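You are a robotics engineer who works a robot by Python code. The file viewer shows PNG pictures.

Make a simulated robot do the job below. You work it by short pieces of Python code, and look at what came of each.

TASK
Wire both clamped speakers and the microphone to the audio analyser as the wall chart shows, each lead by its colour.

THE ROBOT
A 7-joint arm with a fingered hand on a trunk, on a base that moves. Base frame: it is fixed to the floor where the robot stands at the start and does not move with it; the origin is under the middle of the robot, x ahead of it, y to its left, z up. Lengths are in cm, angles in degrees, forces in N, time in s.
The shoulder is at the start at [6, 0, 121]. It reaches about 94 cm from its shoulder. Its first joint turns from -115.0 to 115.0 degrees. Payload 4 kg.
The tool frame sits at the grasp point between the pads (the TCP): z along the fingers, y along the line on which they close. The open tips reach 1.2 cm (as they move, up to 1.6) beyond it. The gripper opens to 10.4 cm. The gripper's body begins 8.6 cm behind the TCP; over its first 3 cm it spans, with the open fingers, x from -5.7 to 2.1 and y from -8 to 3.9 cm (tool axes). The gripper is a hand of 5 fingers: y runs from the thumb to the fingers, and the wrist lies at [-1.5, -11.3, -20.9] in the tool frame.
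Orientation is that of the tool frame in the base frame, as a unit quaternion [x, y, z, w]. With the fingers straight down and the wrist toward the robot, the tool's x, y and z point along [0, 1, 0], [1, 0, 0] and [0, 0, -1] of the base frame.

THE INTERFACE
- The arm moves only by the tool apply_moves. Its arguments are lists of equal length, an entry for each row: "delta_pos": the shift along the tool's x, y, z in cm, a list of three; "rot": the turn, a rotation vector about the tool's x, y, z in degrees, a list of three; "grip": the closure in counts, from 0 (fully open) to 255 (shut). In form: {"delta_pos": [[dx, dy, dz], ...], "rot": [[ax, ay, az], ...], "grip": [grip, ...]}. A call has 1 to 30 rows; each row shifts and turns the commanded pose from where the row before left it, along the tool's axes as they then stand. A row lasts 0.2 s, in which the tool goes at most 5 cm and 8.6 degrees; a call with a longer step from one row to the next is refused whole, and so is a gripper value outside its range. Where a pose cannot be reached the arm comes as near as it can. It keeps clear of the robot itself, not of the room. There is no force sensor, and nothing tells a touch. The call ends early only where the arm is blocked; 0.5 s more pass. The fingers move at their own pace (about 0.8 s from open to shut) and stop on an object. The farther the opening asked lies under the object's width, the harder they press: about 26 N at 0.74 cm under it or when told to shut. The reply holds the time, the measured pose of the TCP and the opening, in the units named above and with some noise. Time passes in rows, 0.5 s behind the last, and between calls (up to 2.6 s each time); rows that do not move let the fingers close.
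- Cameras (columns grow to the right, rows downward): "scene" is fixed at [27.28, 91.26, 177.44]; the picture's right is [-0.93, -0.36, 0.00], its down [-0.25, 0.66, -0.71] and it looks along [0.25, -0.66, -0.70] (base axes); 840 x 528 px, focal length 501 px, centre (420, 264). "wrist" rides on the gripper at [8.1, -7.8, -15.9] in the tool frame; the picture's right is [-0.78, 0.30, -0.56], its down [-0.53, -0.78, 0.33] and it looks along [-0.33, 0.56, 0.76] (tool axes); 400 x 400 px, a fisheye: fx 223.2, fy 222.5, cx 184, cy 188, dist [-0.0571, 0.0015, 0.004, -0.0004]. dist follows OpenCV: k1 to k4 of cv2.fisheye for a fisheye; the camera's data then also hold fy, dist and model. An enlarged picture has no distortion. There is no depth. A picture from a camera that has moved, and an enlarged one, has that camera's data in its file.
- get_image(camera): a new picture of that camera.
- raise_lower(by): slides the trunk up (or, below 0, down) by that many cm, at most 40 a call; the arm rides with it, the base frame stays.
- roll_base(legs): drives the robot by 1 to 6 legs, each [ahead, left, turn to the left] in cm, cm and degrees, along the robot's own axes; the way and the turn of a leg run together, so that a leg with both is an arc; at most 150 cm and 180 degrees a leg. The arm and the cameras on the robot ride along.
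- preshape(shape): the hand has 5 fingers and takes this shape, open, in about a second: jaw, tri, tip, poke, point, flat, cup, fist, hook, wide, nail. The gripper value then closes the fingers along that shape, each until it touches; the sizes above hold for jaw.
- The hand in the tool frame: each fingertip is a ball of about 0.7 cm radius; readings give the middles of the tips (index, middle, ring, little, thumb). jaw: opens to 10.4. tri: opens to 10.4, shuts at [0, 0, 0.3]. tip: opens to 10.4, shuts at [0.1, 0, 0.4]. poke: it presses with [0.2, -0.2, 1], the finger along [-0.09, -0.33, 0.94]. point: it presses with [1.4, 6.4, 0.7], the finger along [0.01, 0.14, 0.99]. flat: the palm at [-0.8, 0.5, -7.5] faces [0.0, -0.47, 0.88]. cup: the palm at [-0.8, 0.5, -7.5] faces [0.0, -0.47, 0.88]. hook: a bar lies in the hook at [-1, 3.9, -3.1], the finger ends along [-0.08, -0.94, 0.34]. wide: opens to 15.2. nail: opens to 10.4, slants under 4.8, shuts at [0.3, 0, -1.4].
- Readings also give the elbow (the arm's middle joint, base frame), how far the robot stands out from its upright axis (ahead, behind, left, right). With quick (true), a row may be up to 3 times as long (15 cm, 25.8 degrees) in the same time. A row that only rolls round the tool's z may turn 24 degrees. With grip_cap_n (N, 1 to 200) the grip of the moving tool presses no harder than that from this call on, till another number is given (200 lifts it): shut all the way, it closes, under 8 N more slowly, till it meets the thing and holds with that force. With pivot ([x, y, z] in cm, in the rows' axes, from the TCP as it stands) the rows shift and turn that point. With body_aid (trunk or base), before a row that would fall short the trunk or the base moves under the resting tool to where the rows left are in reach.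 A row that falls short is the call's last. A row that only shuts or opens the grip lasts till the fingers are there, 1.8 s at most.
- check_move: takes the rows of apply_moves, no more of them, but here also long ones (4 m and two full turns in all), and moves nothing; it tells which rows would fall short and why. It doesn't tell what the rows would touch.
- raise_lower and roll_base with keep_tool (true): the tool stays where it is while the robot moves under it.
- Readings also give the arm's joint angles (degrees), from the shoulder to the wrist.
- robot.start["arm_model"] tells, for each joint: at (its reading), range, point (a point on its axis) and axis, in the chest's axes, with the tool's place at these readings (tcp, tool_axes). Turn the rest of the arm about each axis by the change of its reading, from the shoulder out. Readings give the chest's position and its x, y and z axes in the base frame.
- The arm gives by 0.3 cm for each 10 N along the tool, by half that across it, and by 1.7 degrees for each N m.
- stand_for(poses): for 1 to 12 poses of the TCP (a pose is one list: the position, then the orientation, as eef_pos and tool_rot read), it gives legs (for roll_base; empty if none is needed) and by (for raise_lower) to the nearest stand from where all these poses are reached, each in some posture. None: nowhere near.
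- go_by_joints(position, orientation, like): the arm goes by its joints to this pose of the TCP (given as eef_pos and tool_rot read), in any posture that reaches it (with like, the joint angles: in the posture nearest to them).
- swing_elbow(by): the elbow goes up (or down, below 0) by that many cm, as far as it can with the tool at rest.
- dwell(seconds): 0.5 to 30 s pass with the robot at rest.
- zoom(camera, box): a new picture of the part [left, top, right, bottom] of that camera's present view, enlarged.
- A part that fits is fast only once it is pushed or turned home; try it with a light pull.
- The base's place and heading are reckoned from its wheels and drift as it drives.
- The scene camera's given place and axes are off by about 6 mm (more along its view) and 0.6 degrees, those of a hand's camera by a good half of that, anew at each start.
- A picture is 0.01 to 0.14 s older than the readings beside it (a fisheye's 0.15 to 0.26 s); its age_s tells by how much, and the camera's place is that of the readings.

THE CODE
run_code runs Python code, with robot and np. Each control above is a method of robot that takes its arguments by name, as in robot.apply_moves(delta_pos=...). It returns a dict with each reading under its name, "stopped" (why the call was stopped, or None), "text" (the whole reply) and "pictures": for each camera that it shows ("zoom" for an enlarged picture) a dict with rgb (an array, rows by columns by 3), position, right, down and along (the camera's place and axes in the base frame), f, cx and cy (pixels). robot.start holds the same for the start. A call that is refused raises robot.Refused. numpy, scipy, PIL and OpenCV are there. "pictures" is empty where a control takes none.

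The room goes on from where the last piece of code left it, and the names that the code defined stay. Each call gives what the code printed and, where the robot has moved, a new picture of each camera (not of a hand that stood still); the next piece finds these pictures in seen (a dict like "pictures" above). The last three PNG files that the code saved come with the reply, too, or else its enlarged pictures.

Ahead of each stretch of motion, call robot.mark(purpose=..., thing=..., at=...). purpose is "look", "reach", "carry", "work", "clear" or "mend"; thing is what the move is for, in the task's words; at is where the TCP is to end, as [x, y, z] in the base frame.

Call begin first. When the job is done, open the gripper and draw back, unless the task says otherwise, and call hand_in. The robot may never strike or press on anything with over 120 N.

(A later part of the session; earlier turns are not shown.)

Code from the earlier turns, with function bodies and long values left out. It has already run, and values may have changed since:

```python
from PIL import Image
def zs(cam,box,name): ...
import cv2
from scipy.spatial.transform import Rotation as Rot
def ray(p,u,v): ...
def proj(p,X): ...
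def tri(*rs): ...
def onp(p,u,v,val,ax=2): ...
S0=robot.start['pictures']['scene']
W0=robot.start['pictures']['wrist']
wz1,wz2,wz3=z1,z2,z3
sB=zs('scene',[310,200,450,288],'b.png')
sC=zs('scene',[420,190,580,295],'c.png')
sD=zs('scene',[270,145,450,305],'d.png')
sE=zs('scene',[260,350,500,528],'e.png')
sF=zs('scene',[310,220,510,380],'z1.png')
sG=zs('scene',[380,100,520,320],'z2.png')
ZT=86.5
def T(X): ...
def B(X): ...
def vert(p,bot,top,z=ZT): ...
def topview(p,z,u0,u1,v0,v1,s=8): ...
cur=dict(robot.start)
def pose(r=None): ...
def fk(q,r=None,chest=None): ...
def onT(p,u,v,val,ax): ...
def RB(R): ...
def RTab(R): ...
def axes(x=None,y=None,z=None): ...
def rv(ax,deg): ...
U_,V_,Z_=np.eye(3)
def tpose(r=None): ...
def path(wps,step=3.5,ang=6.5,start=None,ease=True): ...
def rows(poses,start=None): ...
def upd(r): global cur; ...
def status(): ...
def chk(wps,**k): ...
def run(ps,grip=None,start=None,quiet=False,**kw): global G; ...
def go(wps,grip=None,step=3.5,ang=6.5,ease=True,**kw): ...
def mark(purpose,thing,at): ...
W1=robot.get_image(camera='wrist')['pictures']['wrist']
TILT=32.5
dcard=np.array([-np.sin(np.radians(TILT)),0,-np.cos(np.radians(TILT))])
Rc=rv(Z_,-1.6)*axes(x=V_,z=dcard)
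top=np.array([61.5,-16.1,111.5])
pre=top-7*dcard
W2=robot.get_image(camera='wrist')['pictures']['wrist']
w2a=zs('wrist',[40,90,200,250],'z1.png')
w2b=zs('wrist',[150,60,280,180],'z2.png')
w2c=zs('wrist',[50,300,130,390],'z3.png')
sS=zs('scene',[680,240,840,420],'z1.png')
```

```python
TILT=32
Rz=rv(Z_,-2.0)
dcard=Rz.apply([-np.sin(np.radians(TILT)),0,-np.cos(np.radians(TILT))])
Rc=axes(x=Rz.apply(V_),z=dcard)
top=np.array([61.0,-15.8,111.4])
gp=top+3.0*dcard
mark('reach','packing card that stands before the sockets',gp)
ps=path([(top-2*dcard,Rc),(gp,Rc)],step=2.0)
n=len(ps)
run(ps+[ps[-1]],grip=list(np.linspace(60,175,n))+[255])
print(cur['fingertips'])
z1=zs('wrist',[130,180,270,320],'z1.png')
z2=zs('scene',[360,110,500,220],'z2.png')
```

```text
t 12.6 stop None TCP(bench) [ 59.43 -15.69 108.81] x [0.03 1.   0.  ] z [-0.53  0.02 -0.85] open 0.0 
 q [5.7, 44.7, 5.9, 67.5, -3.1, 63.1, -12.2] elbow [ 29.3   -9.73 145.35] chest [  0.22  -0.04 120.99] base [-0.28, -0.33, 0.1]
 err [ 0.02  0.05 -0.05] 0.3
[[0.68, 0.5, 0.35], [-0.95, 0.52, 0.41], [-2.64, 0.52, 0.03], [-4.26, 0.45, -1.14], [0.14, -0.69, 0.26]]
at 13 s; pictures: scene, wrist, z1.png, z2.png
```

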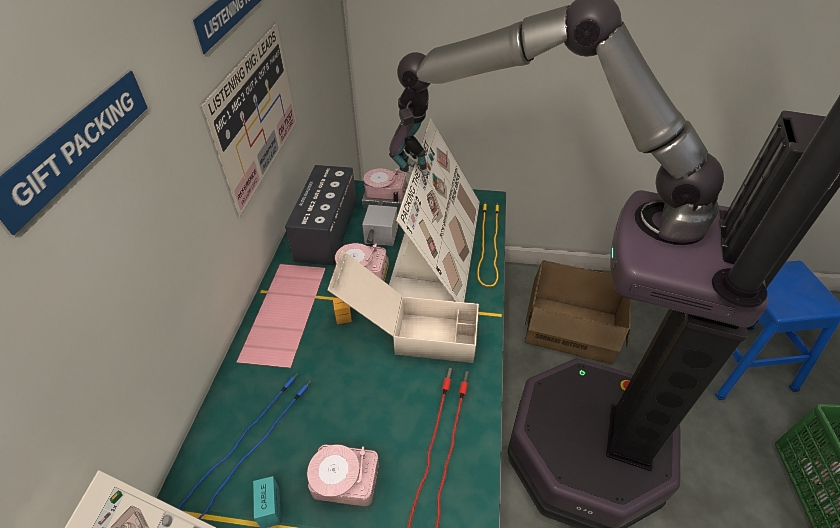

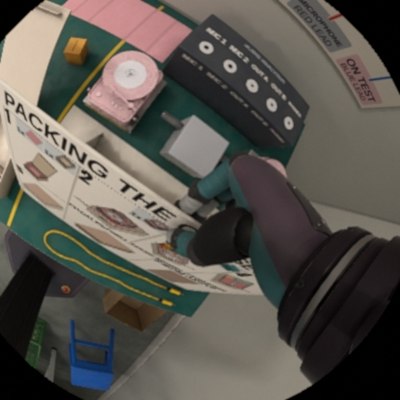

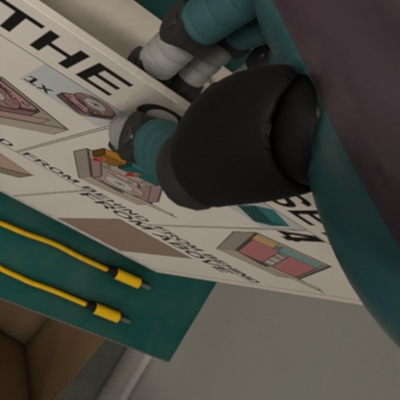

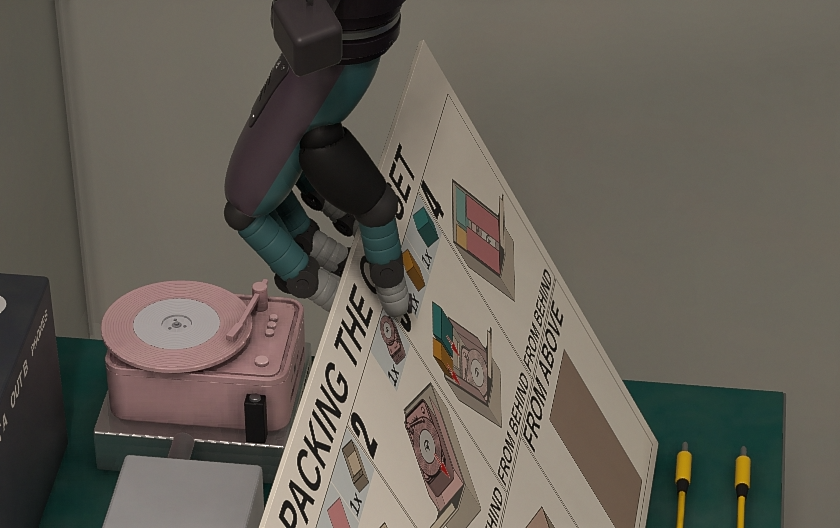

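```python
axc=Rz.apply(V_)
piv=np.array([45.7,-15.3,86.5])
def about(p,Q,piv,ax,deg):
    R=rv(ax,deg); return piv+R.apply(p-piv),R*Q
pg,Qg=tpose()
before=zs('scene',[360,110,500,320],'z1.png')
ps=[about(pg,Qg,piv,axc,-a) for a in (0.7,1.8,3,4)]
mark('carry','packing card, out of the way of the sockets',ps[-1][0])
run(ps)
print(cur['fingertips'])
after=zs('scene',[360,110,500,320],'z2.png')
z3=zs('wrist',[130,180,270,320],'z3.png')
```

```text
t 13.9 stop None TCP(bench) [ 57.9  -15.53 109.7 ] x [0.04 1.   0.  ] z [-0.47  0.02 -0.88] open 0.0 
 q [7.1, 39.2, 6.5, 75.3, -2.1, 57.2, -13.0] elbow [ 26.59  -9.46 148.03] chest [  0.2   -0.05 120.99] base [-0.28, -0.33, 0.1]
 err [ 0.05  0.11 -0.01] 0.27
[[0.68, 0.5, 0.35], [-0.95, 0.52, 0.41], [-2.79, 0.51, -0.01], [-4.1, 0.42, -1.17], [0.14, -0.69, 0.26]]
at 14 s; pictures: scene, wrist, z1.png, z2.png, z3.png
```

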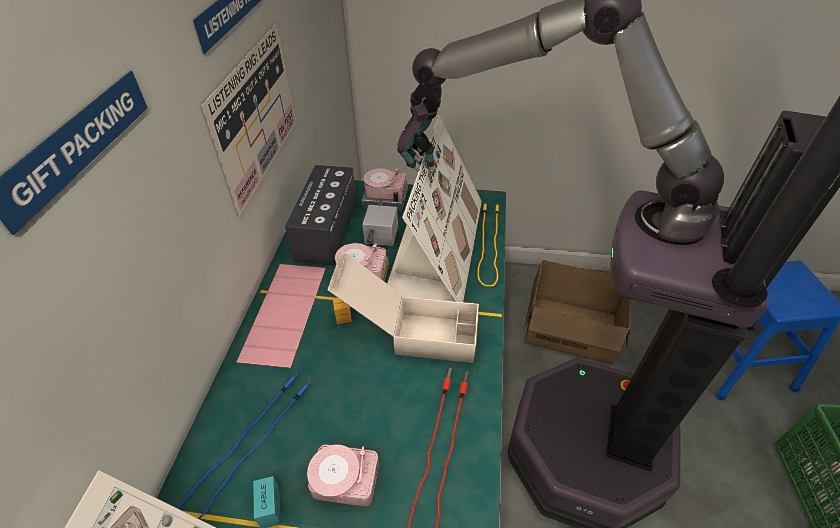

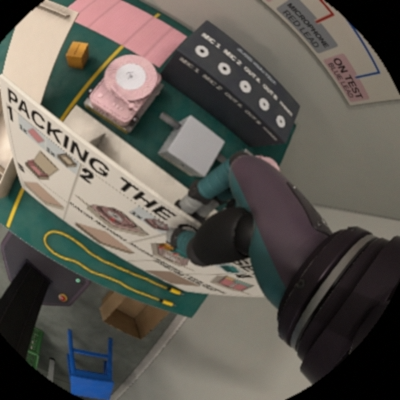

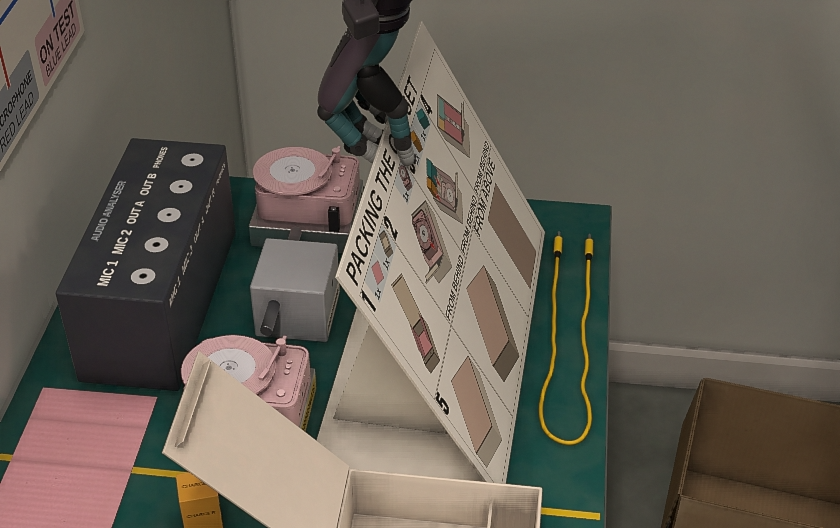

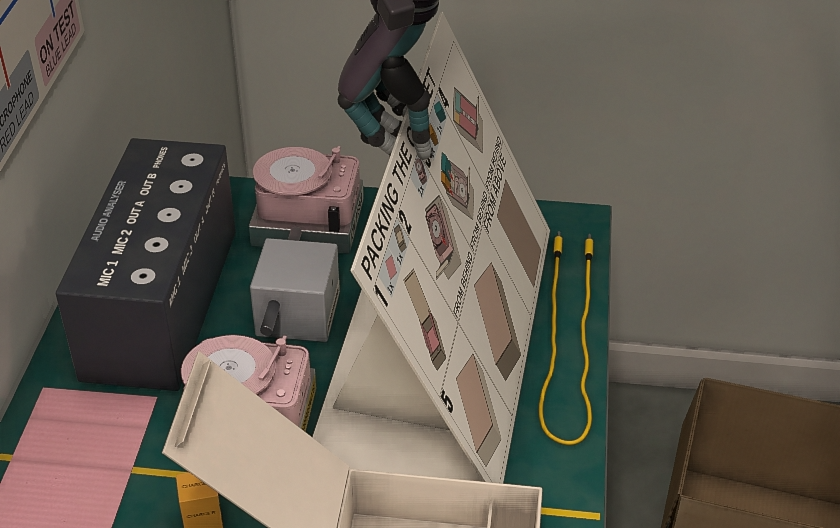

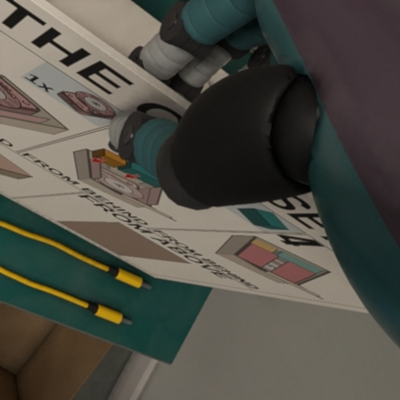

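```python
HANG=17
p1,Q1=about(pg,Qg,piv,axc,-10); p2,Q2=about(pg,Qg,piv,axc,-HANG)
pend=p2+np.array([0,-1,9])
mark('carry','packing card, out of the way of the sockets',pend)
go([(p1+[0,0,.1],Q1),(p2+[0,0,1.0],Q2),(pend,Q2)],step=2.0,ang=3.5)
print(cur['fingertips'])
z2=zs('scene',[360,60,540,320],'z2.png')
z3=zs('wrist',[130,180,270,320],'z3.png')
```

```text
t 17.2 stop None TCP(bench) [ 52.26 -16.25 120.88] x [ 0.04  1.   -0.  ] z [-0.26  0.01 -0.97] open 0.0 
 q [15.8, 17.3, 9.9, 90.0, 4.9, 52.0, -21.0] elbow [ 14.75  -6.37 154.27] chest [  0.14  -0.01 120.96] base [-0.28, -0.33, 0.1]
 err [-0.05  0.2   0.03] 0.42
[[0.65, 0.63, 0.49], [-1.19, 0.42, 0.39], [-2.75, 0.42, 0.03], [-4.2, 0.29, -1.3], [0.11, -0.61, 0.3]]
at 17 s; pictures: scene, wrist, z2.png, z3.png
```

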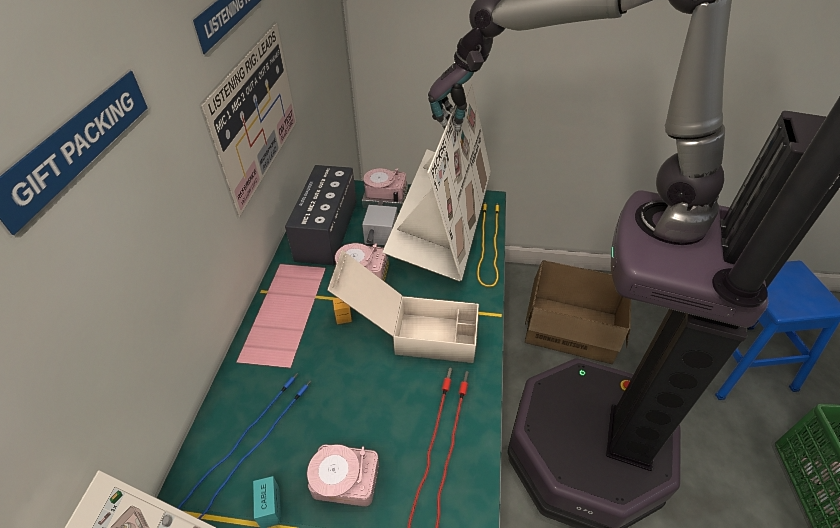

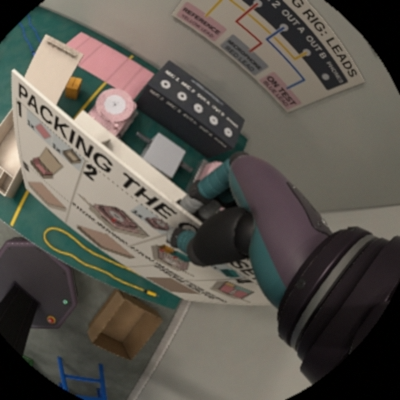

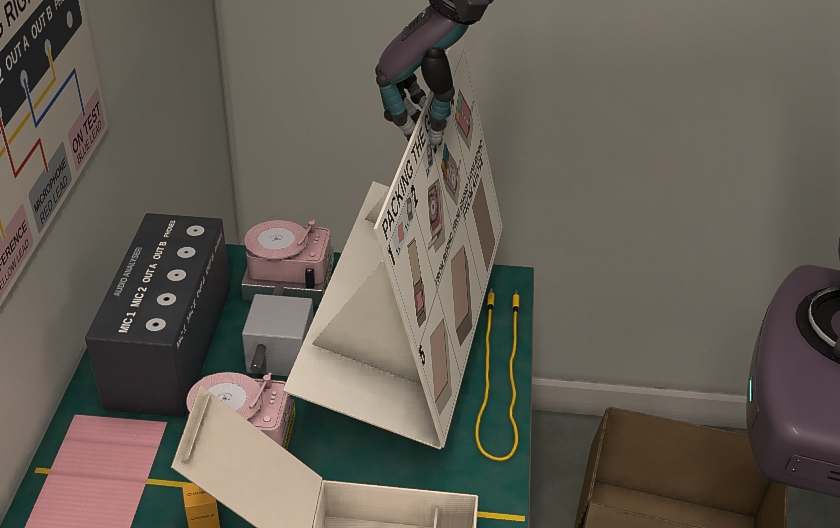

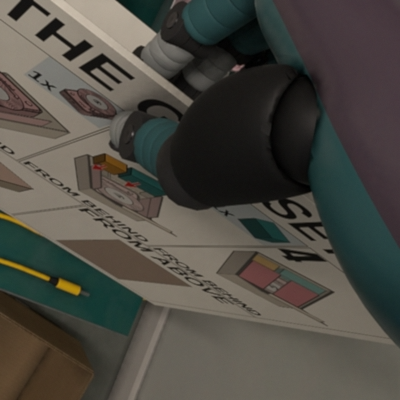

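```python
a=zs('wrist',[130,180,270,320],'z1.png')
upd(robot.dwell(seconds=3))
b=zs('wrist',[130,180,270,320],'z2.png')
print(cur['fingertips'])
def shift(a,b,box):
    l,t,r_,bt=box
    A=cv2.cvtColor(a['rgb'],cv2.COLOR_RGB2GRAY).astype(np.float32);Bm=cv2.cvtColor(b['rgb'],cv2.COLOR_RGB2GRAY).astype(np.float32)
    res=cv2.matchTemplate(Bm,A[t:bt,l:r_],cv2.TM_CCOEFF_NORMED); y,x=np.unravel_index(res.argmax(),res.shape); return x-l,y-t,res.max()
print(shift(a,b,(40,70,110,130)),shift(a,b,(230,250,330,320)),shift(z3,b,(40,70,110,130)))
sH=zs('scene',[360,60,540,320],'z3.png')
print(cur['text'])
```

```text
[[0.65, 0.63, 0.49], [-1.19, 0.42, 0.39], [-2.66, 0.27, -0.04], [-4.2, 0.29, -1.3], [-0.01, -0.6, 0.31]]
(np.int64(0), np.int64(0), np.float32(0.98050755)) (np.int64(-1), np.int64(1), np.float32(0.9912029)) (np.int64(0), np.int64(0), np.float32(0.98036087))
t: 20.2
eef_pos: [54.62, -3.35, 120.93]
tool_rot: [0.626, 0.768, -0.101, -0.082]
opening: 0.0
shape: jaw
fingertips: [[0.65, 0.63, 0.49], [-1.19, 0.42, 0.39], [-2.66, 0.27, -0.04], [-4.2, 0.29, -1.3], [-0.01, -0.6, 0.31]]
joint angles: [15.9, 17.3, 9.9, 90.0, 5.0, 52.1, -21.0]
elbow: [15.84, -2.67, 154.27]
trunk travel left (down, up): [-79.0, 20.0]
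robot x, y, heading: [-0.28, -0.33, 0.1]
stands out: [61.3, 27.6, 27.6, 27.6]
chest position: [0.14, 0.02, 120.96]
chest axes: [[1.0, 0.0, -0.0015], [0.0, 1.0, -0.0004], [0.0015, 0.0004, 1.0]]
at 20 s; pictures: scene, wrist, z1.png, z2.png, z3.png
```

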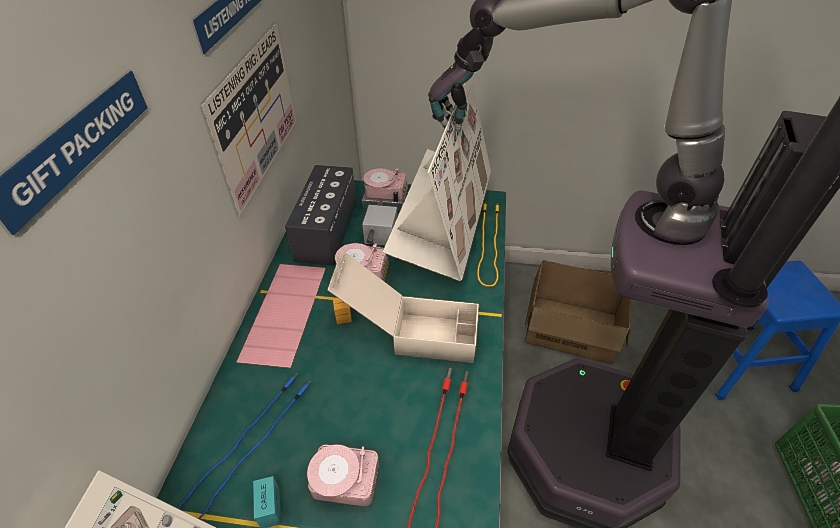

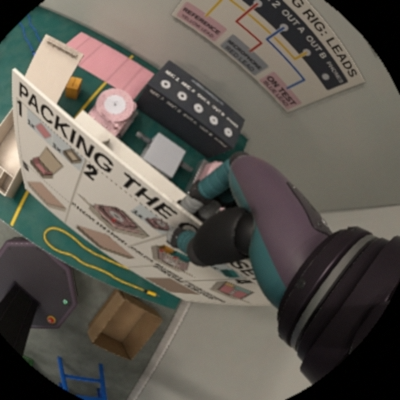

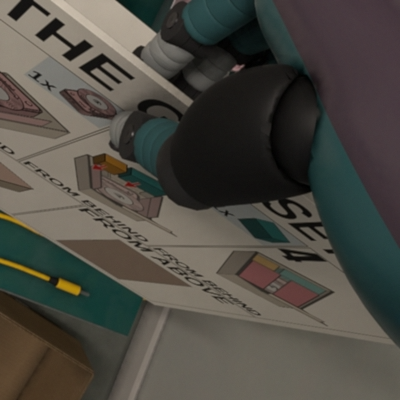

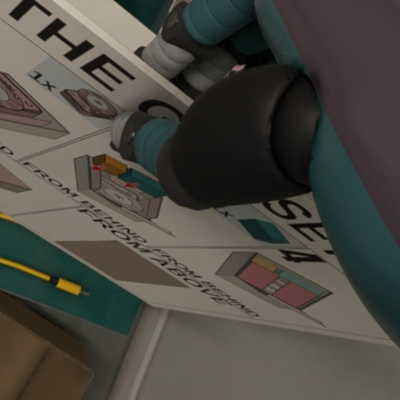

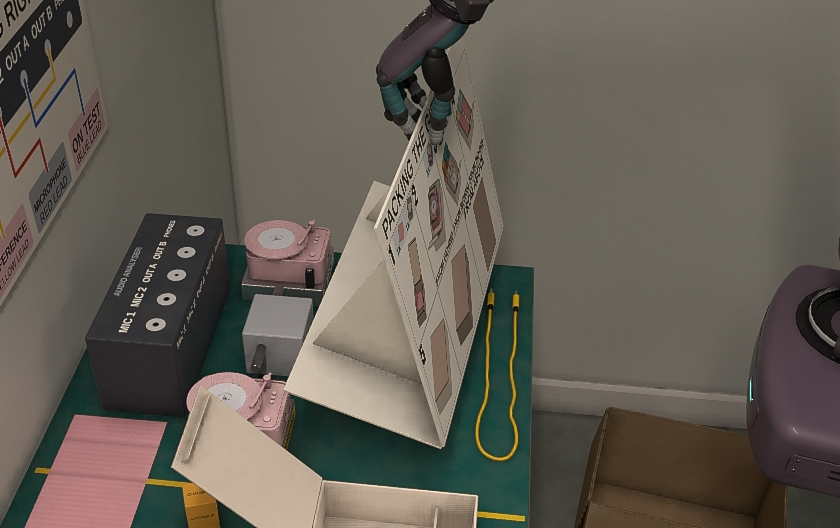

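```python
w3=zs('wrist',[145,55,255,165],'z1.png')
sAn=zs('scene',[280,165,420,253],'z2.png')
def ring(p,uv,rad=22):
    g=cv2.cvtColor(p['rgb'],cv2.COLOR_RGB2GRAY).astype(np.float32)
    u,v=int(uv[0]),int(uv[1]); x0,y0=max(u-rad*2,0),max(v-rad*2,0)
    s=g[y0:v+rad*2,x0:u+rad*2]; s=cv2.resize(s,None,fx=4,fy=4,interpolation=cv2.INTER_CUBIC)
    th=(np.percentile(s,20)+np.percentile(s,99))/2
    cs,_=cv2.findContours((s>th).astype(np.uint8),cv2.RETR_EXTERNAL,cv2.CHAIN_APPROX_NONE)
    c0=((u-x0)*4.,(v-y0)*4.); cs=[c for c in cs if len(c)>20]
    c=max(cs,key=lambda c:cv2.pointPolygonTest(c,c0,True))
    e=cv2.fitEllipse(c); return np.array([(e[0][0]+.5)/4-.5+x0,(e[0][1]+.5)/4-.5+y0])
SOCK0=np.array([[84.4,-9.41-5.02*i,97.6] for i in range(5)])
print([proj(w3,B(s)) for s in SOCK0]); print([proj(sAn,B(s)) for s in SOCK0])
```

```text
[array([ 94.08, 140.48]), array([146.24, 184.11]), array([194.87, 224.8 ]), array([240.31, 262.81]), array([282.88, 298.42])]
[array([246.65, 340.87]), array([277.9 , 265.11]), array([307.45, 193.45]), array([335.46, 125.55]), array([362.03,  61.14])]
at 20 s; pictures: z1.png, z2.png
```

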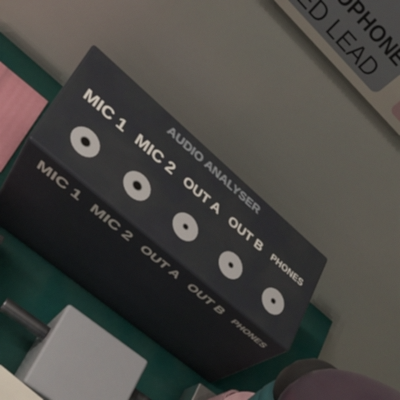

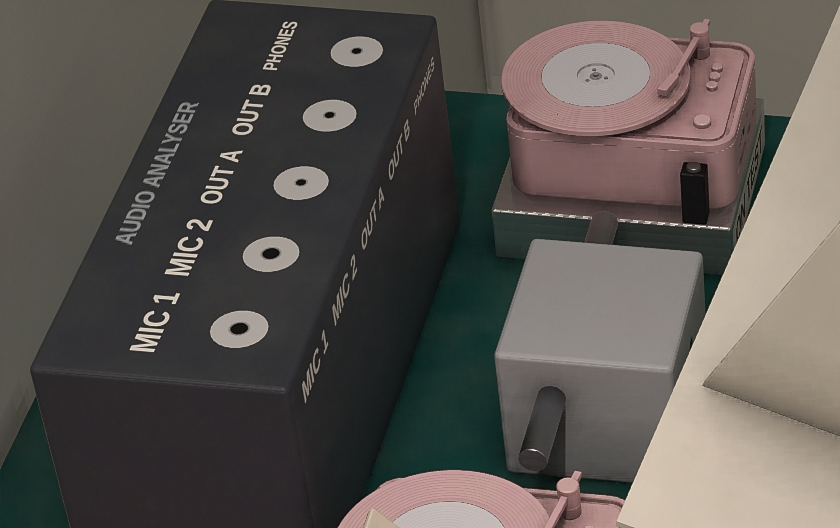

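```python
from scipy.optimize import least_squares
def corr(p,d):
    M=np.stack([p['right'],p['down'],p['along']],1).astype(float)
    u_,_,vt=np.linalg.svd(M); M=u_@vt
    M2=M@Rot.from_rotvec(np.radians(d[3:6])).as_matrix()
    return {**p,'position':np.array(p['position'])+M@np.array(d[:3]),'right':M2[:,0],'down':M2[:,1],'along':M2[:,2]}
OBS=[] # (point,view,uv,sigma_px)
VIEWS={'sAn':(sAn,'s',None),'sD':(sD,'s',None),'sC':(sC,'s',None),'sG':(sG,'s',None),'sE':(sE,'s',None),'S0':(S0,'s',None),'sF':(sF,'s',None),'sB':(sB,'s',None),
 'wz1':(wz1,'w',0),'wz2':(wz2,'w',0),'wz3':(wz3,'w',0),'W0':(W0,'w',0),'W1':(W1,'w',1),'W2':(W2,'w',2),'w2a':(w2a,'w',2),'w2b':(w2b,'w',2),'w3':(w3,'w',3)}
for i,(a,b,c,d) in enumerate(zip([(239,328),(271,253),(301,182),(329,115),(357,51)],[(103,222),(131,241),(157,259),(181,275),(203,291)],[(66,130),(123,180),(176,225),(224,267),(269,306)],[(85,142),(137,185),(185,226),(231,264),(273,301)])):
    OBS+=[(f'k{i}','sAn',ring(sAn,a),.5),(f'k{i}','wz1',np.array(b)-0.,1.),(f'k{i}','w2b',ring(w2b,c,14),.5),(f'k{i}','w3',ring(w3,d,14),.5)]
OBS+=[('y1','sC',(344,85),1.5),('y1','wz2',(325,185),1),('y2','sC',(406,90),1.5),('y2','wz2',(318,209),1),
 ('TL','sD',(546,247),2.5),('TL','wz3',(92,98),1.5),('TL','W2',(3,142),1.5),('TR','sG',(366,44),2),('TR','W0',(208,111),1),('TR','W2',(254,294),1),
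 ('corner','sC',(450,9),2),('corner','wz2',(371,239),1.5),('refhub','sB',(263,337),1),('refhub','w2a',(210,87),1),
 ('loosehub','sE',(282,354),1),('loosehub','W1',(104,218),1),('red1','sE',(618,103),1.5),('red1','W1',(89,303),1),('red2','sE',(668,113),1.5),('red2','W1',(77,307),1),
 ('blue1','sE',(150,97),1.5),('blue1','W1',(171,246),1),('blue2','sE',(190,119),1.5),('blue2','W1',(161,248),1)]
def bundle():
    names=sorted({o[0] for o in OBS}); nv=1+max(v[2] for v in VIEWS.values() if v[2] is not None)
    X0=np.array([tri(*[ray(VIEWS[o[1]][0],*o[2]) for o in OBS if o[0]==n])[0] for n in names])
    def res(x):
        ds,dw=x[:6],x[6:12]; dv=x[12:12+6*nv].reshape(nv,6); X=x[12+6*nv:].reshape(-1,3)
        cams={k:(corr(p,ds) if t=='s' else corr(p,dw+dv[i])) for k,(p,t,i) in VIEWS.items()}
        r=[(proj(cams[v],X[names.index(n)])-np.array(uv))/s for n,v,uv,s in OBS]
        k=[X[names.index(f'k{i}')] for i in range(5)]
        return np.r_[np.concatenate(r),ds/[.5,.5,.9,.5,.5,.5],dw/[.3,.3,.4,.3,.3,.3],(dv/[.05,.05,.05,.08,.08,.08]).ravel(),[(a[2]-k[0][2])/.02 for a in k[1:]]]
    s=least_squares(res,np.r_[np.zeros(12+6*nv),X0.ravel()],loss='soft_l1')
    X=s.x[12+6*nv:].reshape(-1,3); C=np.linalg.inv(s.jac.T@s.jac)
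    print('cost',s.cost,'scene',s.x[:6],'wrist',s.x[6:12],'\nsd',np.sqrt(np.diag(C))[:12])
    for n,x in zip(names,X): print(n,T(x))
    print(np.round(s.fun[:2*len(OBS)],1))
    return s.x[:6],s.x[6:12],dict(zip(names,X))
DS,DW,PTS=bundle()
CM=np.array([[61.8,4.8,111.4],[60.2,-36.4,111.4],[46.9,5.2,86.8],[45.3,-36,86.8],[66.0,4.3,86.7],[64.7,-36.7,86.7]])
b4=corr(before,DS)
print(T(tri(ray(corr(sC,DS),305,57),ray(corr(wz2,DW),340,175))[0]))
print(proj(b4,B(CM)))
```

```text
cost 5.013182355325101 scene [ 0.04  0.3  -0.49 -0.4   0.39  0.5 ] wrist [ 0.    0.06 -0.18 -0.06 -0.15  0.14] 
sd [0.41 0.4  0.72 0.16 0.21 0.26 0.26 0.25 0.3  0.22 0.23 0.2 ]
TL [ 61.63   5.1  111.34]
TR [ 59.92 -36.28 111.4 ]
blue1 [81.63 30.31 86.59]
blue2 [78.45 31.55 86.35]
corner [ 36.36 -42.39  85.06]
k0 [83.69 -8.97 97.47]
k1 [ 83.6  -13.93  97.47]
k2 [ 83.51 -18.89  97.47]
k3 [ 83.43 -23.85  97.47]
k4 [ 83.34 -28.81  97.47]
loosehub [67.35 48.45 90.54]
red1 [49.11 26.84 86.17]
red2 [45.58 27.28 86.25]
refhub [74.11 -1.93 92.8 ]
y1 [ 42.57 -33.28  85.88]
y2 [ 39.   -33.1   85.98]
[ 0.1  0.1 -0.3 -0.3  0.  -0.3  0.3  0.4  0.   0.   0.   0.2 -0.  -0.2  0.1  0.1 -0.  -0.  -0.1 -0.  -0.  -0.   0.   0.  -0.  -0.1 -0.4  0.3  0.   0.1 -0.1
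 -0.1 -0.  -0.1 -0.6 -0.7  0.1  0.2 -0.1 -0.1  0.1  0.1  0.1 -0.2  0.2  0.1  0.2 -0.3 -0.1 -0.  -0.1  0.   0.1  0.1 -0.1  0.1  0.6 -0.1 -0.4 -0.1 -0.2 -0.1
 -0.2  0.3 -0.1 -0.  -0.1  0.2  0.   0.   0.3 -0.1 -0.1 -0.  -0.3  0.2  0.1  0.   0.2 -0.1 -0.1 -0.1 -0.3  0.2 -0.1 -0.1 -0.3  0.2]
[ 44.71 -35.23  86.07]
[[338.36 273.05]
 [411.04  20.57]
 [503.27 488.53]
 [535.91 221.37]
 [304.28 464.85]
 [371.94 207.11]]
at 20 s; pictures: none, as the robot has not moved
```

```python
pgB,QgB=B(pg),RB(Qg)
RL=onp(corr(w2a,DW),107,129,85.7)
TLc,TRc=PTS['TL'].copy(),PTS['TR'].copy(); TLc[2]=TRc[2]=111.35
BRc=B([44.7,-35.6,85.6]); e=TLc-TRc
CARD=np.array([TLc,TRc,BRc+e,BRc,RL,RL-e])   # base frame, as it stood
ANG=np.radians(12.8); RT=Rot.from_euler('z',ANG).as_matrix(); RTr=Rot.from_matrix(RT); ZT=85.5
print(T(CARD)); print({k:T(v) for k,v in PTS.items() if k[0]=='k'})
print(proj(corr(before,DS),CARD))
uvH=np.array([(377,229),(464,52),(443,447),(503,238),(286,391),(375,182)])
def fitcard(p,uv,grip,idx=range(6),x0=np.zeros(3)):
    idx=list(idx)
    def f(x):
        X=Rot.from_rotvec(x[3:]).apply(CARD-pgB)+grip+x[:3]
        return np.r_[(proj(p,X[idx])-uv).ravel()/2,x[:3]/.4]
    s=least_squares(f,np.r_[0,0,0,x0]); X=Rot.from_rotvec(s.x[3:]).apply(CARD-pgB)+grip+s.x[:3]
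    print('res',np.round(s.fun,1),'rot(bench)',np.degrees(T(s.x[3:]))); return X
pn,Qn=pose()
XH=fitcard(corr(sH,DS),uvH,pn); print(T(XH))
CARDT=Qn.inv().apply(XH-pn)
# stool with corrected cameras
c=corr(w2c,DW); s_=corr(sS,DS)
print(tri(ray(c,282,199),ray(s_,650,243)),tri(ray(c,332,250),ray(s_,726,61)))
print([onp(s_,*uv,0) for uv in [(490,458),(708,435),(580,256)]],[onp(c,*uv,0) for uv in [(313,106),(366,108)]])
print([onp(corr(S0,DS),*uv,25) for uv in [(541,261),(631,275),(526,331),(624,352)]],onp(corr(S0,DS),619,363,0),onp(corr(S0,DS),525,345,0))
```

```text
[[ 61.53   6.18 111.35]
 [ 60.54 -35.23 111.35]
 [ 46.31   6.6   85.6 ]
 [ 45.31 -34.81  85.6 ]
 [ 65.77   5.84  85.7 ]
 [ 64.78 -35.57  85.7 ]]
{'k0': array([83.83, -7.51, 97.47]), 'k1': array([ 83.83, -12.47,  97.47]), 'k2': array([ 83.83, -17.43,  97.47]), 'k3': array([ 83.83, -22.39,  97.47]), 'k4': array([ 83.83, -27.35,  97.47])}
[[339.91 276.07]
 [413.64  21.72]
 [507.33 501.96]
 [540.12 231.98]
 [305.52 474.91]
 [376.62 214.23]]
res [ 0.6  0.5 -0.6 -8.2  0.3  3.3  0.5  1.7 -1.6 -1.2 -0.1  3.5 -0.6 -2.2 -3.6] rot(bench) [ -1.64 -15.25  -6.06]
[[ 55.43   4.47 122.12]
 [ 50.   -36.59 122.45]
 [ 47.59   5.33  93.27]
 [ 42.16 -35.73  93.59]
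 [ 66.15   2.63  98.51]
 [ 60.73 -38.44  98.84]]
(array([-47.66, -46.76,  44.67]), [0.34, 0.34]) (array([-60.81, -83.72,  44.44]), [0.09, 0.09])
[array([-48.5 , -45.81,   0.  ]), array([-76.55, -59.92,   0.  ]), array([-62.91, -87.51,   0.  ])] [array([-48.5 , -45.13,   0.  ]), array([-34.53, -72.64,   0.  ])]
[array([ 31.62, -70.23,  25.  ]), array([ -5.37, -74.99,  25.  ]), array([ 29.88, -30.78,  25.  ]), array([ -5.67, -33.73,  25.  ])] [ -9.5  -47.86  -0.  ] [ 29.19 -43.29   0.  ]
at 20 s; pictures: none, as the robot has not moved
```

```python
c=corr(w2c,DW)
f1=onp(c,262,175,0); f2=onp(c,78,148,0); print(f1,f2)
for z in (20,40,60,80,100): print(z,proj(c,f1+[0,0,z]),proj(c,f2+[0,0,z]),onp(c,160,400,z),onp(c,0,220,z))
Image.fromarray(cv2.resize(W2['rgb'][280:400,0:160],None,fx=5,fy=5,interpolation=cv2.INTER_CUBIC)).save('z1.png')
z2=zs('wrist',[0,280,140,400],'z2.png')
```

```text
[-94.84 -52.63   0.  ] [-112.07   23.99    0.  ]
20 [239.74 221.73] [  5.63 203.63] [-185.27  -89.02   20.  ] [-118.22   21.07   20.  ]
40 [207.98 288.41] [-110.7   293.06] [-141.48  -72.13   40.  ] [-86.06  18.86  40.  ]
60 [158.99 391.25] [-328.56  460.52] [-97.68 -55.24  60.  ] [-53.9   16.65  60.  ]
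80 [ 73.53 570.66] [-883.69  887.25] [-53.89 -38.34  80.  ] [-21.74  14.43  80.  ]
100 [-113.27  962.78] [-5242.81  4238.1 ] [-10.09 -21.45 100.  ] [ 10.42  12.22 100.  ]
at 20 s; pictures: z1.png, z2.png
```

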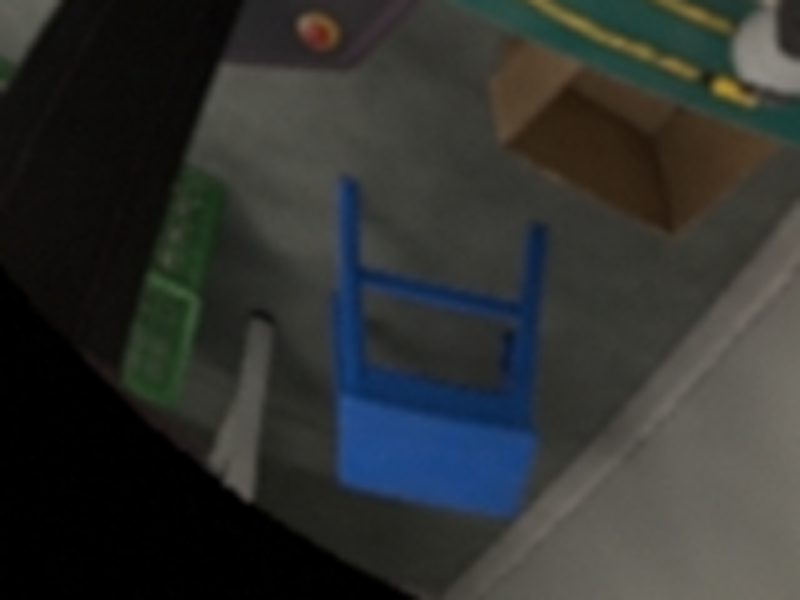

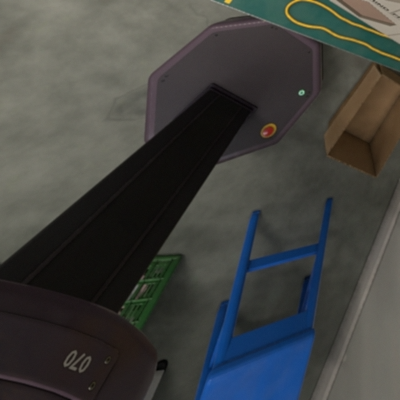

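```python
robot.mark(purpose='carry',thing='packing card, to the stool while I wire',at=[-53,-62,121])
r=upd(robot.roll_base(legs=[[-26.5,-10.5,0],[0,0,-119]]))
print(r['text'])
W4=robot.get_image(camera='wrist')['pictures']['wrist']
z1=zs('scene',[600,60,840,420],'z1.png')
```

```text
t: 27.0
eef_pos: [-54.49, -57.23, 120.93]
tool_rot: [0.982, -0.136, 0.016, -0.129]
opening: 0.0
shape: jaw
fingertips: [[0.57, 0.43, 0.41], [-1.11, 0.57, 0.38], [-2.66, 0.43, 0.12], [-4.2, 0.29, -1.3], [-0.04, -0.63, 0.33]]
joint angles: [15.9, 17.3, 9.9, 90.0, 5.0, 52.1, -21.0]
elbow: [-36.48, -23.05, 154.32]
trunk travel left (down, up): [-79.0, 20.0]
robot x, y, heading: [-26.23, -10.4, -117.5]
stands out: [61.3, 27.6, 27.6, 27.6]
chest position: [-26.33, -10.58, 121.0]
chest axes: [[-0.4597, -0.8881, -0.0015], [0.8881, -0.4597, -0.0003], [-0.0004, -0.0015, 1.0]]
at 27 s; pictures: scene, wrist, z1.png
```

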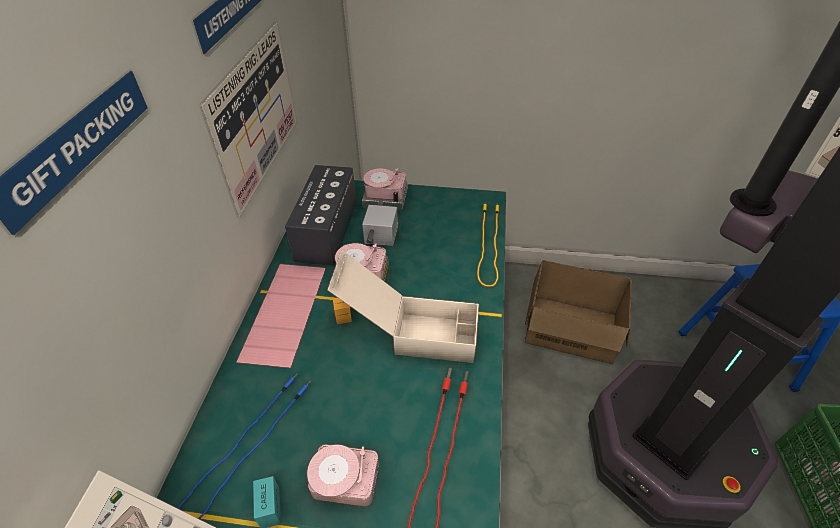

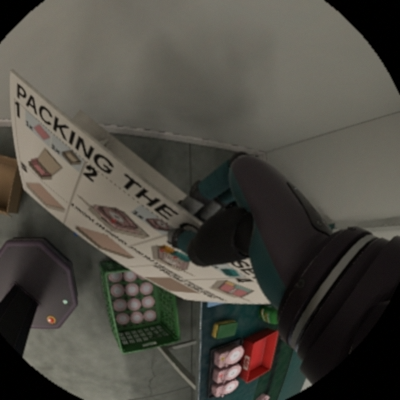

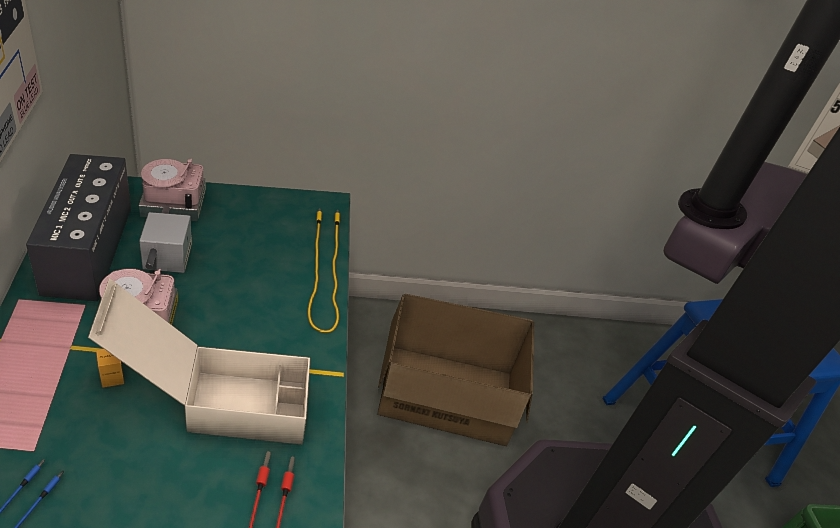

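```python
z1=zs('wrist',[0,140,200,380],'z1.png'); c=corr(z1,DW)
for n,X in [('footA',(-48.5,-45.5,0)),('footB',(-34.5,-72.6,0)),('footC',(-76.5,-59.9,0)),('seatA',(-47.7,-46.8,44.5)),('seatC',(-72.5,-59,44.5)),('carton',(-9.5,-47.9,0)),('leg',(-94.8,-52.6,0)),('crate',(-67,-31,0))]: print(n,proj(c,np.array(X)))
print(onp(corr(S0,DS),682,333,0))
z2=zs('wrist',[85,235,145,295],'z2.png'); print(proj(corr(z2,DW),np.array([[-48.5,-45.5,0],[-76.5,-59.9,0],[-47.7,-46.8,44.5],[-67,-31,0]])))
z3=zs('wrist',[130,180,270,320],'z3.png'); print(shift(b,z3,(40,70,110,130)))
```

```text
footA [263.16  87.6 ]
footB [254.74  47.37]
footC [305.25  76.75]
seatA [262.01  91.87]
seatC [315.33  78.44]
carton [198.92  72.14]
leg [323.56  89.73]
crate [283.08 111.29]
[-34.11 -73.5    0.  ]
[[ 16.48  10.5 ]
 [298.88 -62.36]
 [  8.79  39.14]
 [150.17 169.42]]
Traceback (most recent call last):
  File "code21", line 5, in <module>
    z3=zs('wrist',[130,180,270,320],'z3.png'); print(shift(b,z3,(40,70,110,130)))
                                                     ~~~~~^^^^^^^^^^^^^^^^^^^^^^
  File "code15", line 7, in shift
    A=cv2.cvtColor(a['rgb'],cv2.COLOR_RGB2GRAY).astype(np.float32);Bm=cv2.cvtColor(b['rgb'],cv2.COLOR_RGB2GRAY).astype(np.float32)
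                   ~^^^^^^^
TypeError: tuple indices must be integers or slices, not str
at 27 s; pictures: z1.png, z2.png, z3.png
```

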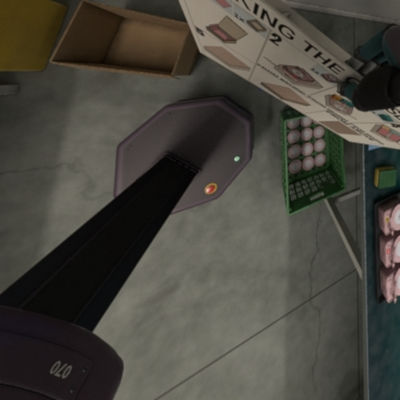

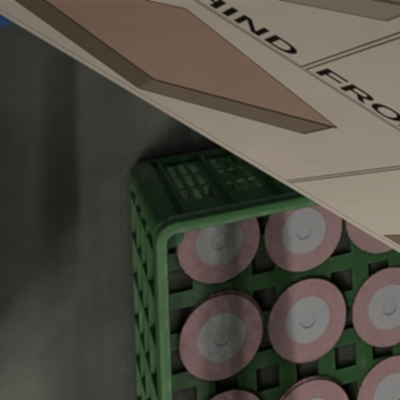

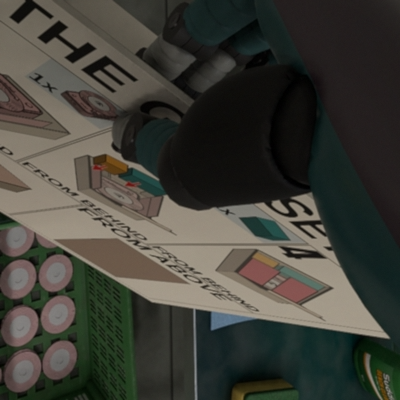

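```python
robot.mark(purpose='carry',thing='packing card, to the stool while I wire',at=[-58,-64,73])
r=upd(robot.raise_lower(by=-38))
pn,Qn=pose(); X=Qn.apply(CARDT)+pn
print(X)
ed=X[2]-X[3]; ed[2]=0; ed/=np.linalg.norm(ed); fw=np.cross(ed,[0,0,1]); print('edge dir',ed,'fw',fw,np.degrees(np.arctan2(fw[1],fw[0])))
STOOL=np.array([-55.,-66.,44.6]); fs=np.array([np.cos(np.radians(-117)),np.sin(np.radians(-117)),0])
dyaw=-117-np.degrees(np.arctan2(fw[1],fw[0])); Ry=rv(Z_,dyaw)
fe=(X[2]+X[3])/2; tgt=STOOL-8.7*fs
pT=tgt+Ry.apply(pn-fe); QT=Ry*Qn
print(dyaw,pT)
go([(T(pT+[0,0,5.5]-2*fs),RTab(QT)),(T(pT+[0,0,1.5]),RTab(QT))],step=2.0)
z1=zs('wrist',[0,140,200,340],'z1.png'); c=corr(z1,DW)
ls=np.cross([0,0,1],fs)
print(proj(c,np.array([STOOL-14*fs+14*ls,STOOL-14*fs-14*ls,[-48.5,-45.5,0],[-34.5,-72.6,0]])))
pn,Qn=pose(); print(proj(c,Qn.apply(CARDT)+pn))
z2=zs('scene',[660,200,840,400],'z2.png')
```

```text
[[-35.99 -64.97  84.24]
 [-74.42 -49.51  84.51]
 [-33.17 -57.6   55.38]
 [-71.6  -42.14  55.66]
 [-40.4  -74.91  60.62]
 [-78.83 -59.45  60.9 ]]
edge dir [ 0.93 -0.37  0.  ] fw [-0.37 -0.93  0.  ] -111.91391609127301
-5.086083908726991 [-53.79 -65.4   72.1 ]
t 34.3 stop None TCP(bench) [-67.02 -51.69  73.56] x [ 0.83 -0.55 -0.  ] z [ 0.14  0.22 -0.97] open 0.0 
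 q [6.6, 32.6, 7.3, 84.6, -1.6, 41.1, -6.9] elbow [-45.52 -21.91 112.6 ] chest [-28.06  -4.31  83.22] base [-26.23, -10.4, -117.4]
 err [-0.07  0.17 -0.04] 0.2
[[215.3   89.25]
 [314.55 145.7 ]
 [262.78 114.01]
 [243.25  53.09]]
[[168.8  -70.09]
 [456.58 159.81]
 [204.49  51.94]
 [345.48 140.87]
 [266.92 -13.05]
 [385.89  87.14]]
at 34 s; pictures: scene, wrist, z1.png, z2.png
```

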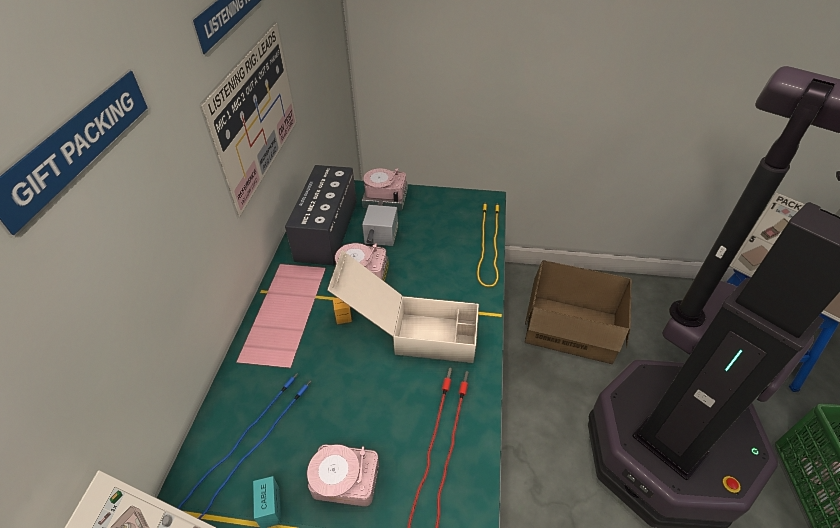

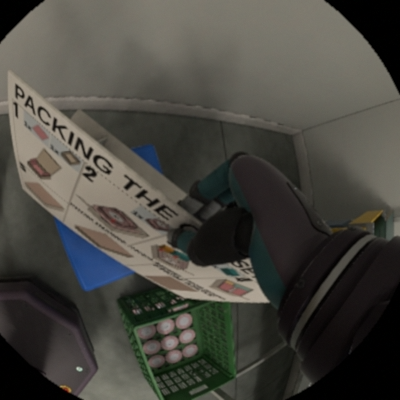

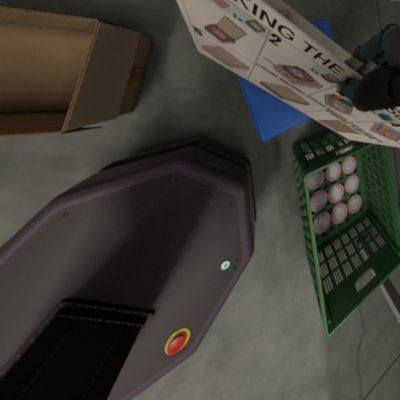

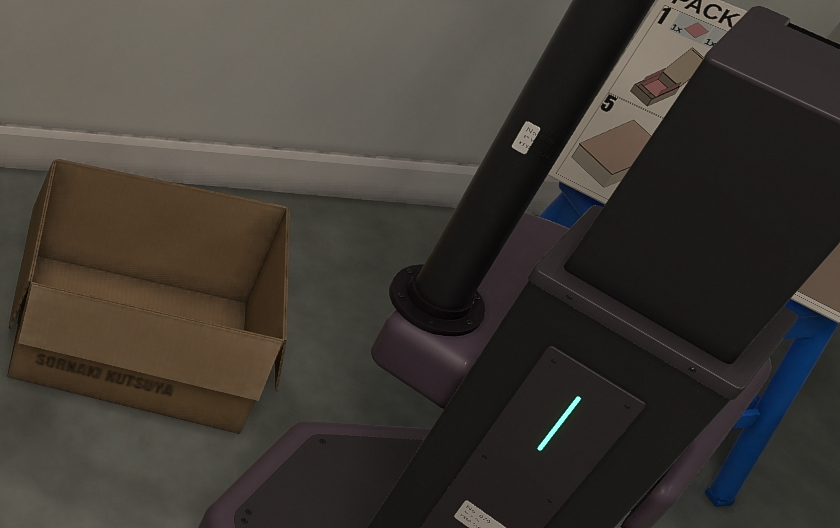

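```python
W5=corr(seen['wrist'],DW)
a_,b_=onp(W5,85,292,44.5),onp(W5,154,144,44.5); print(a_,b_,np.linalg.norm(a_-b_),(a_+b_)/2)
STOOL=(a_+b_)/2
pn,Qn=pose(); X=Qn.apply(CARDT)+pn; fe=(X[2]+X[3])/2
ed=X[2]-X[3]; ed[2]=0; ed/=np.linalg.norm(ed); fw=np.cross(ed,[0,0,1])
rear=(X[4]+X[5])/2-fe; tilt=np.degrees(np.arctan2(rear[2],rear@fw)); print('tilt',tilt,'fe',fe)
tgt=STOOL-9.2*fw; tgt[2]=44.6
p0=pn+(tgt-fe); print('shift',tgt-fe)
seq=[(p0+[0,0,.4],Qn)]+[about(p0,Qn,tgt,ed,a) for a in (tilt*.3,tilt*.65,tilt)]
print(seq[-1][0])
robot.mark(purpose='carry',thing='packing card, to the stool while I wire',at=[round(float(a),1) for a in seq[-1][0]])
go([(T(p),RTab(Q)) for p,Q in seq],step=1.2,ang=3)
print(cur['fingertips'])
z1=zs('wrist',[130,180,270,320],'z1.png')
z2=zs('scene',[690,180,840,340],'z2.png')
```

```text
[-47.87 -48.5   44.5 ] [-58.63 -83.96  44.5 ] 37.052428163011236 [-53.25 -66.23  44.5 ]
tilt 15.637861769045534 fe [-51.19 -58.1   46.06]
shift [ 2.14  0.06 -1.46]
[-55.02 -71.53  69.04]
t 37.0 stop None TCP(bench) [-69.5  -57.79  68.93] x [ 0.83 -0.55  0.03] z [ 0.3   0.41 -0.86] open 0.0 
 q [1.9, 56.2, 5.8, 50.2, -2.9, 67.5, -4.2] elbow [-51.15 -30.64 102.91] chest [-28.13  -4.46  83.2 ] base [-26.23, -10.4, -117.4]
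 err [-0.   -0.22 -0.11] 0.28
[[0.54, 0.41, 0.36], [-1.17, 0.45, 0.37], [-2.81, 0.4, -0.01], [-4.42, 0.15, -1.16], [-0.03, -0.68, 0.3]]
at 37 s; pictures: scene, wrist, z1.png, z2.png
```

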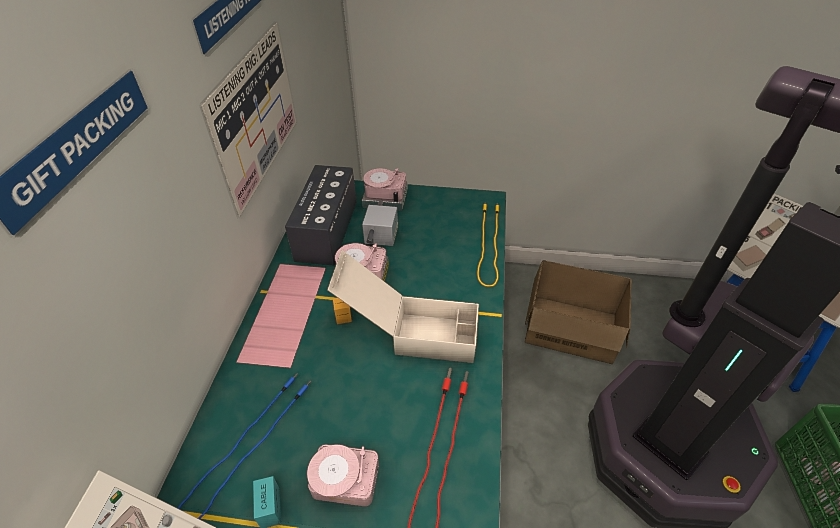

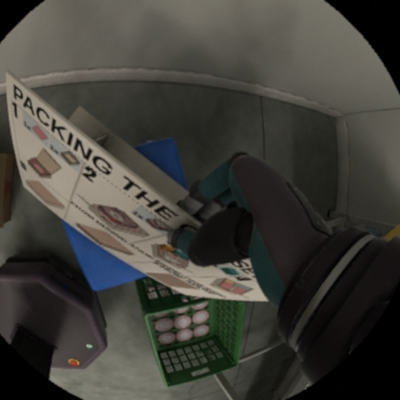

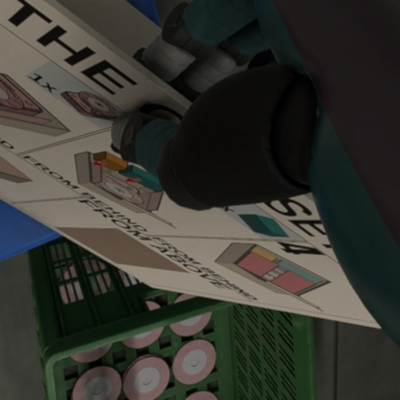

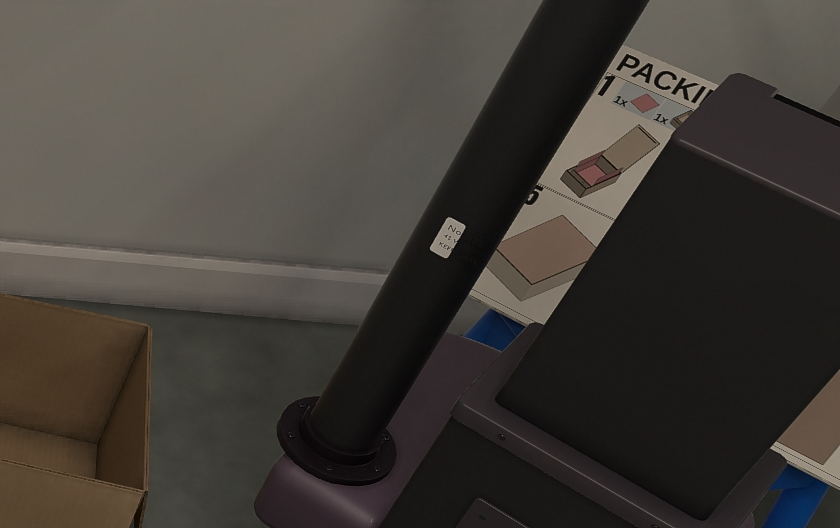

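```python
A1=zs('wrist',[0,60,140,200],'z1.png'); A2=zs('scene',[690,180,840,340],'z3.png')
p,Q=tpose(); go([(p+[0,0,-.9],Q)],step=.5)
B1=zs('wrist',[0,60,140,200],'z2.png'); B2=zs('scene',[690,180,840,340],'z3.png')
print(shift(A2,B2,(500,215,600,300)),shift(A2,B2,(615,50,690,110)),shift(A2,B2,(785,400,830,470)))
print(cur['fingertips'])
```

```text
t 37.9 stop None TCP(bench) [-69.58 -57.69  68.69] x [ 0.83 -0.56  0.03] z [ 0.3   0.41 -0.86] open 0.0 
 q [1.8, 56.7, 5.8, 50.1, -2.9, 67.0, -4.2] elbow [-51.4  -30.31 102.35] chest [-28.09  -4.34  83.19] base [-26.23, -10.39, -117.4]
 err [-0.08  0.1   0.66] 0.28
(np.int64(-2), np.int64(2), np.float32(0.9610079)) (np.int64(-2), np.int64(1), np.float32(0.89611745)) (np.int64(-2), np.int64(2), np.float32(0.9638849))
[[0.56, 0.24, 0.31], [-1.03, 0.25, 0.29], [-2.8, 0.3, -0.01], [-4.26, 0.19, -1.18], [-0.05, -0.81, 0.34]]
at 38 s; pictures: scene, wrist, z1.png, z2.png, z3.png
```

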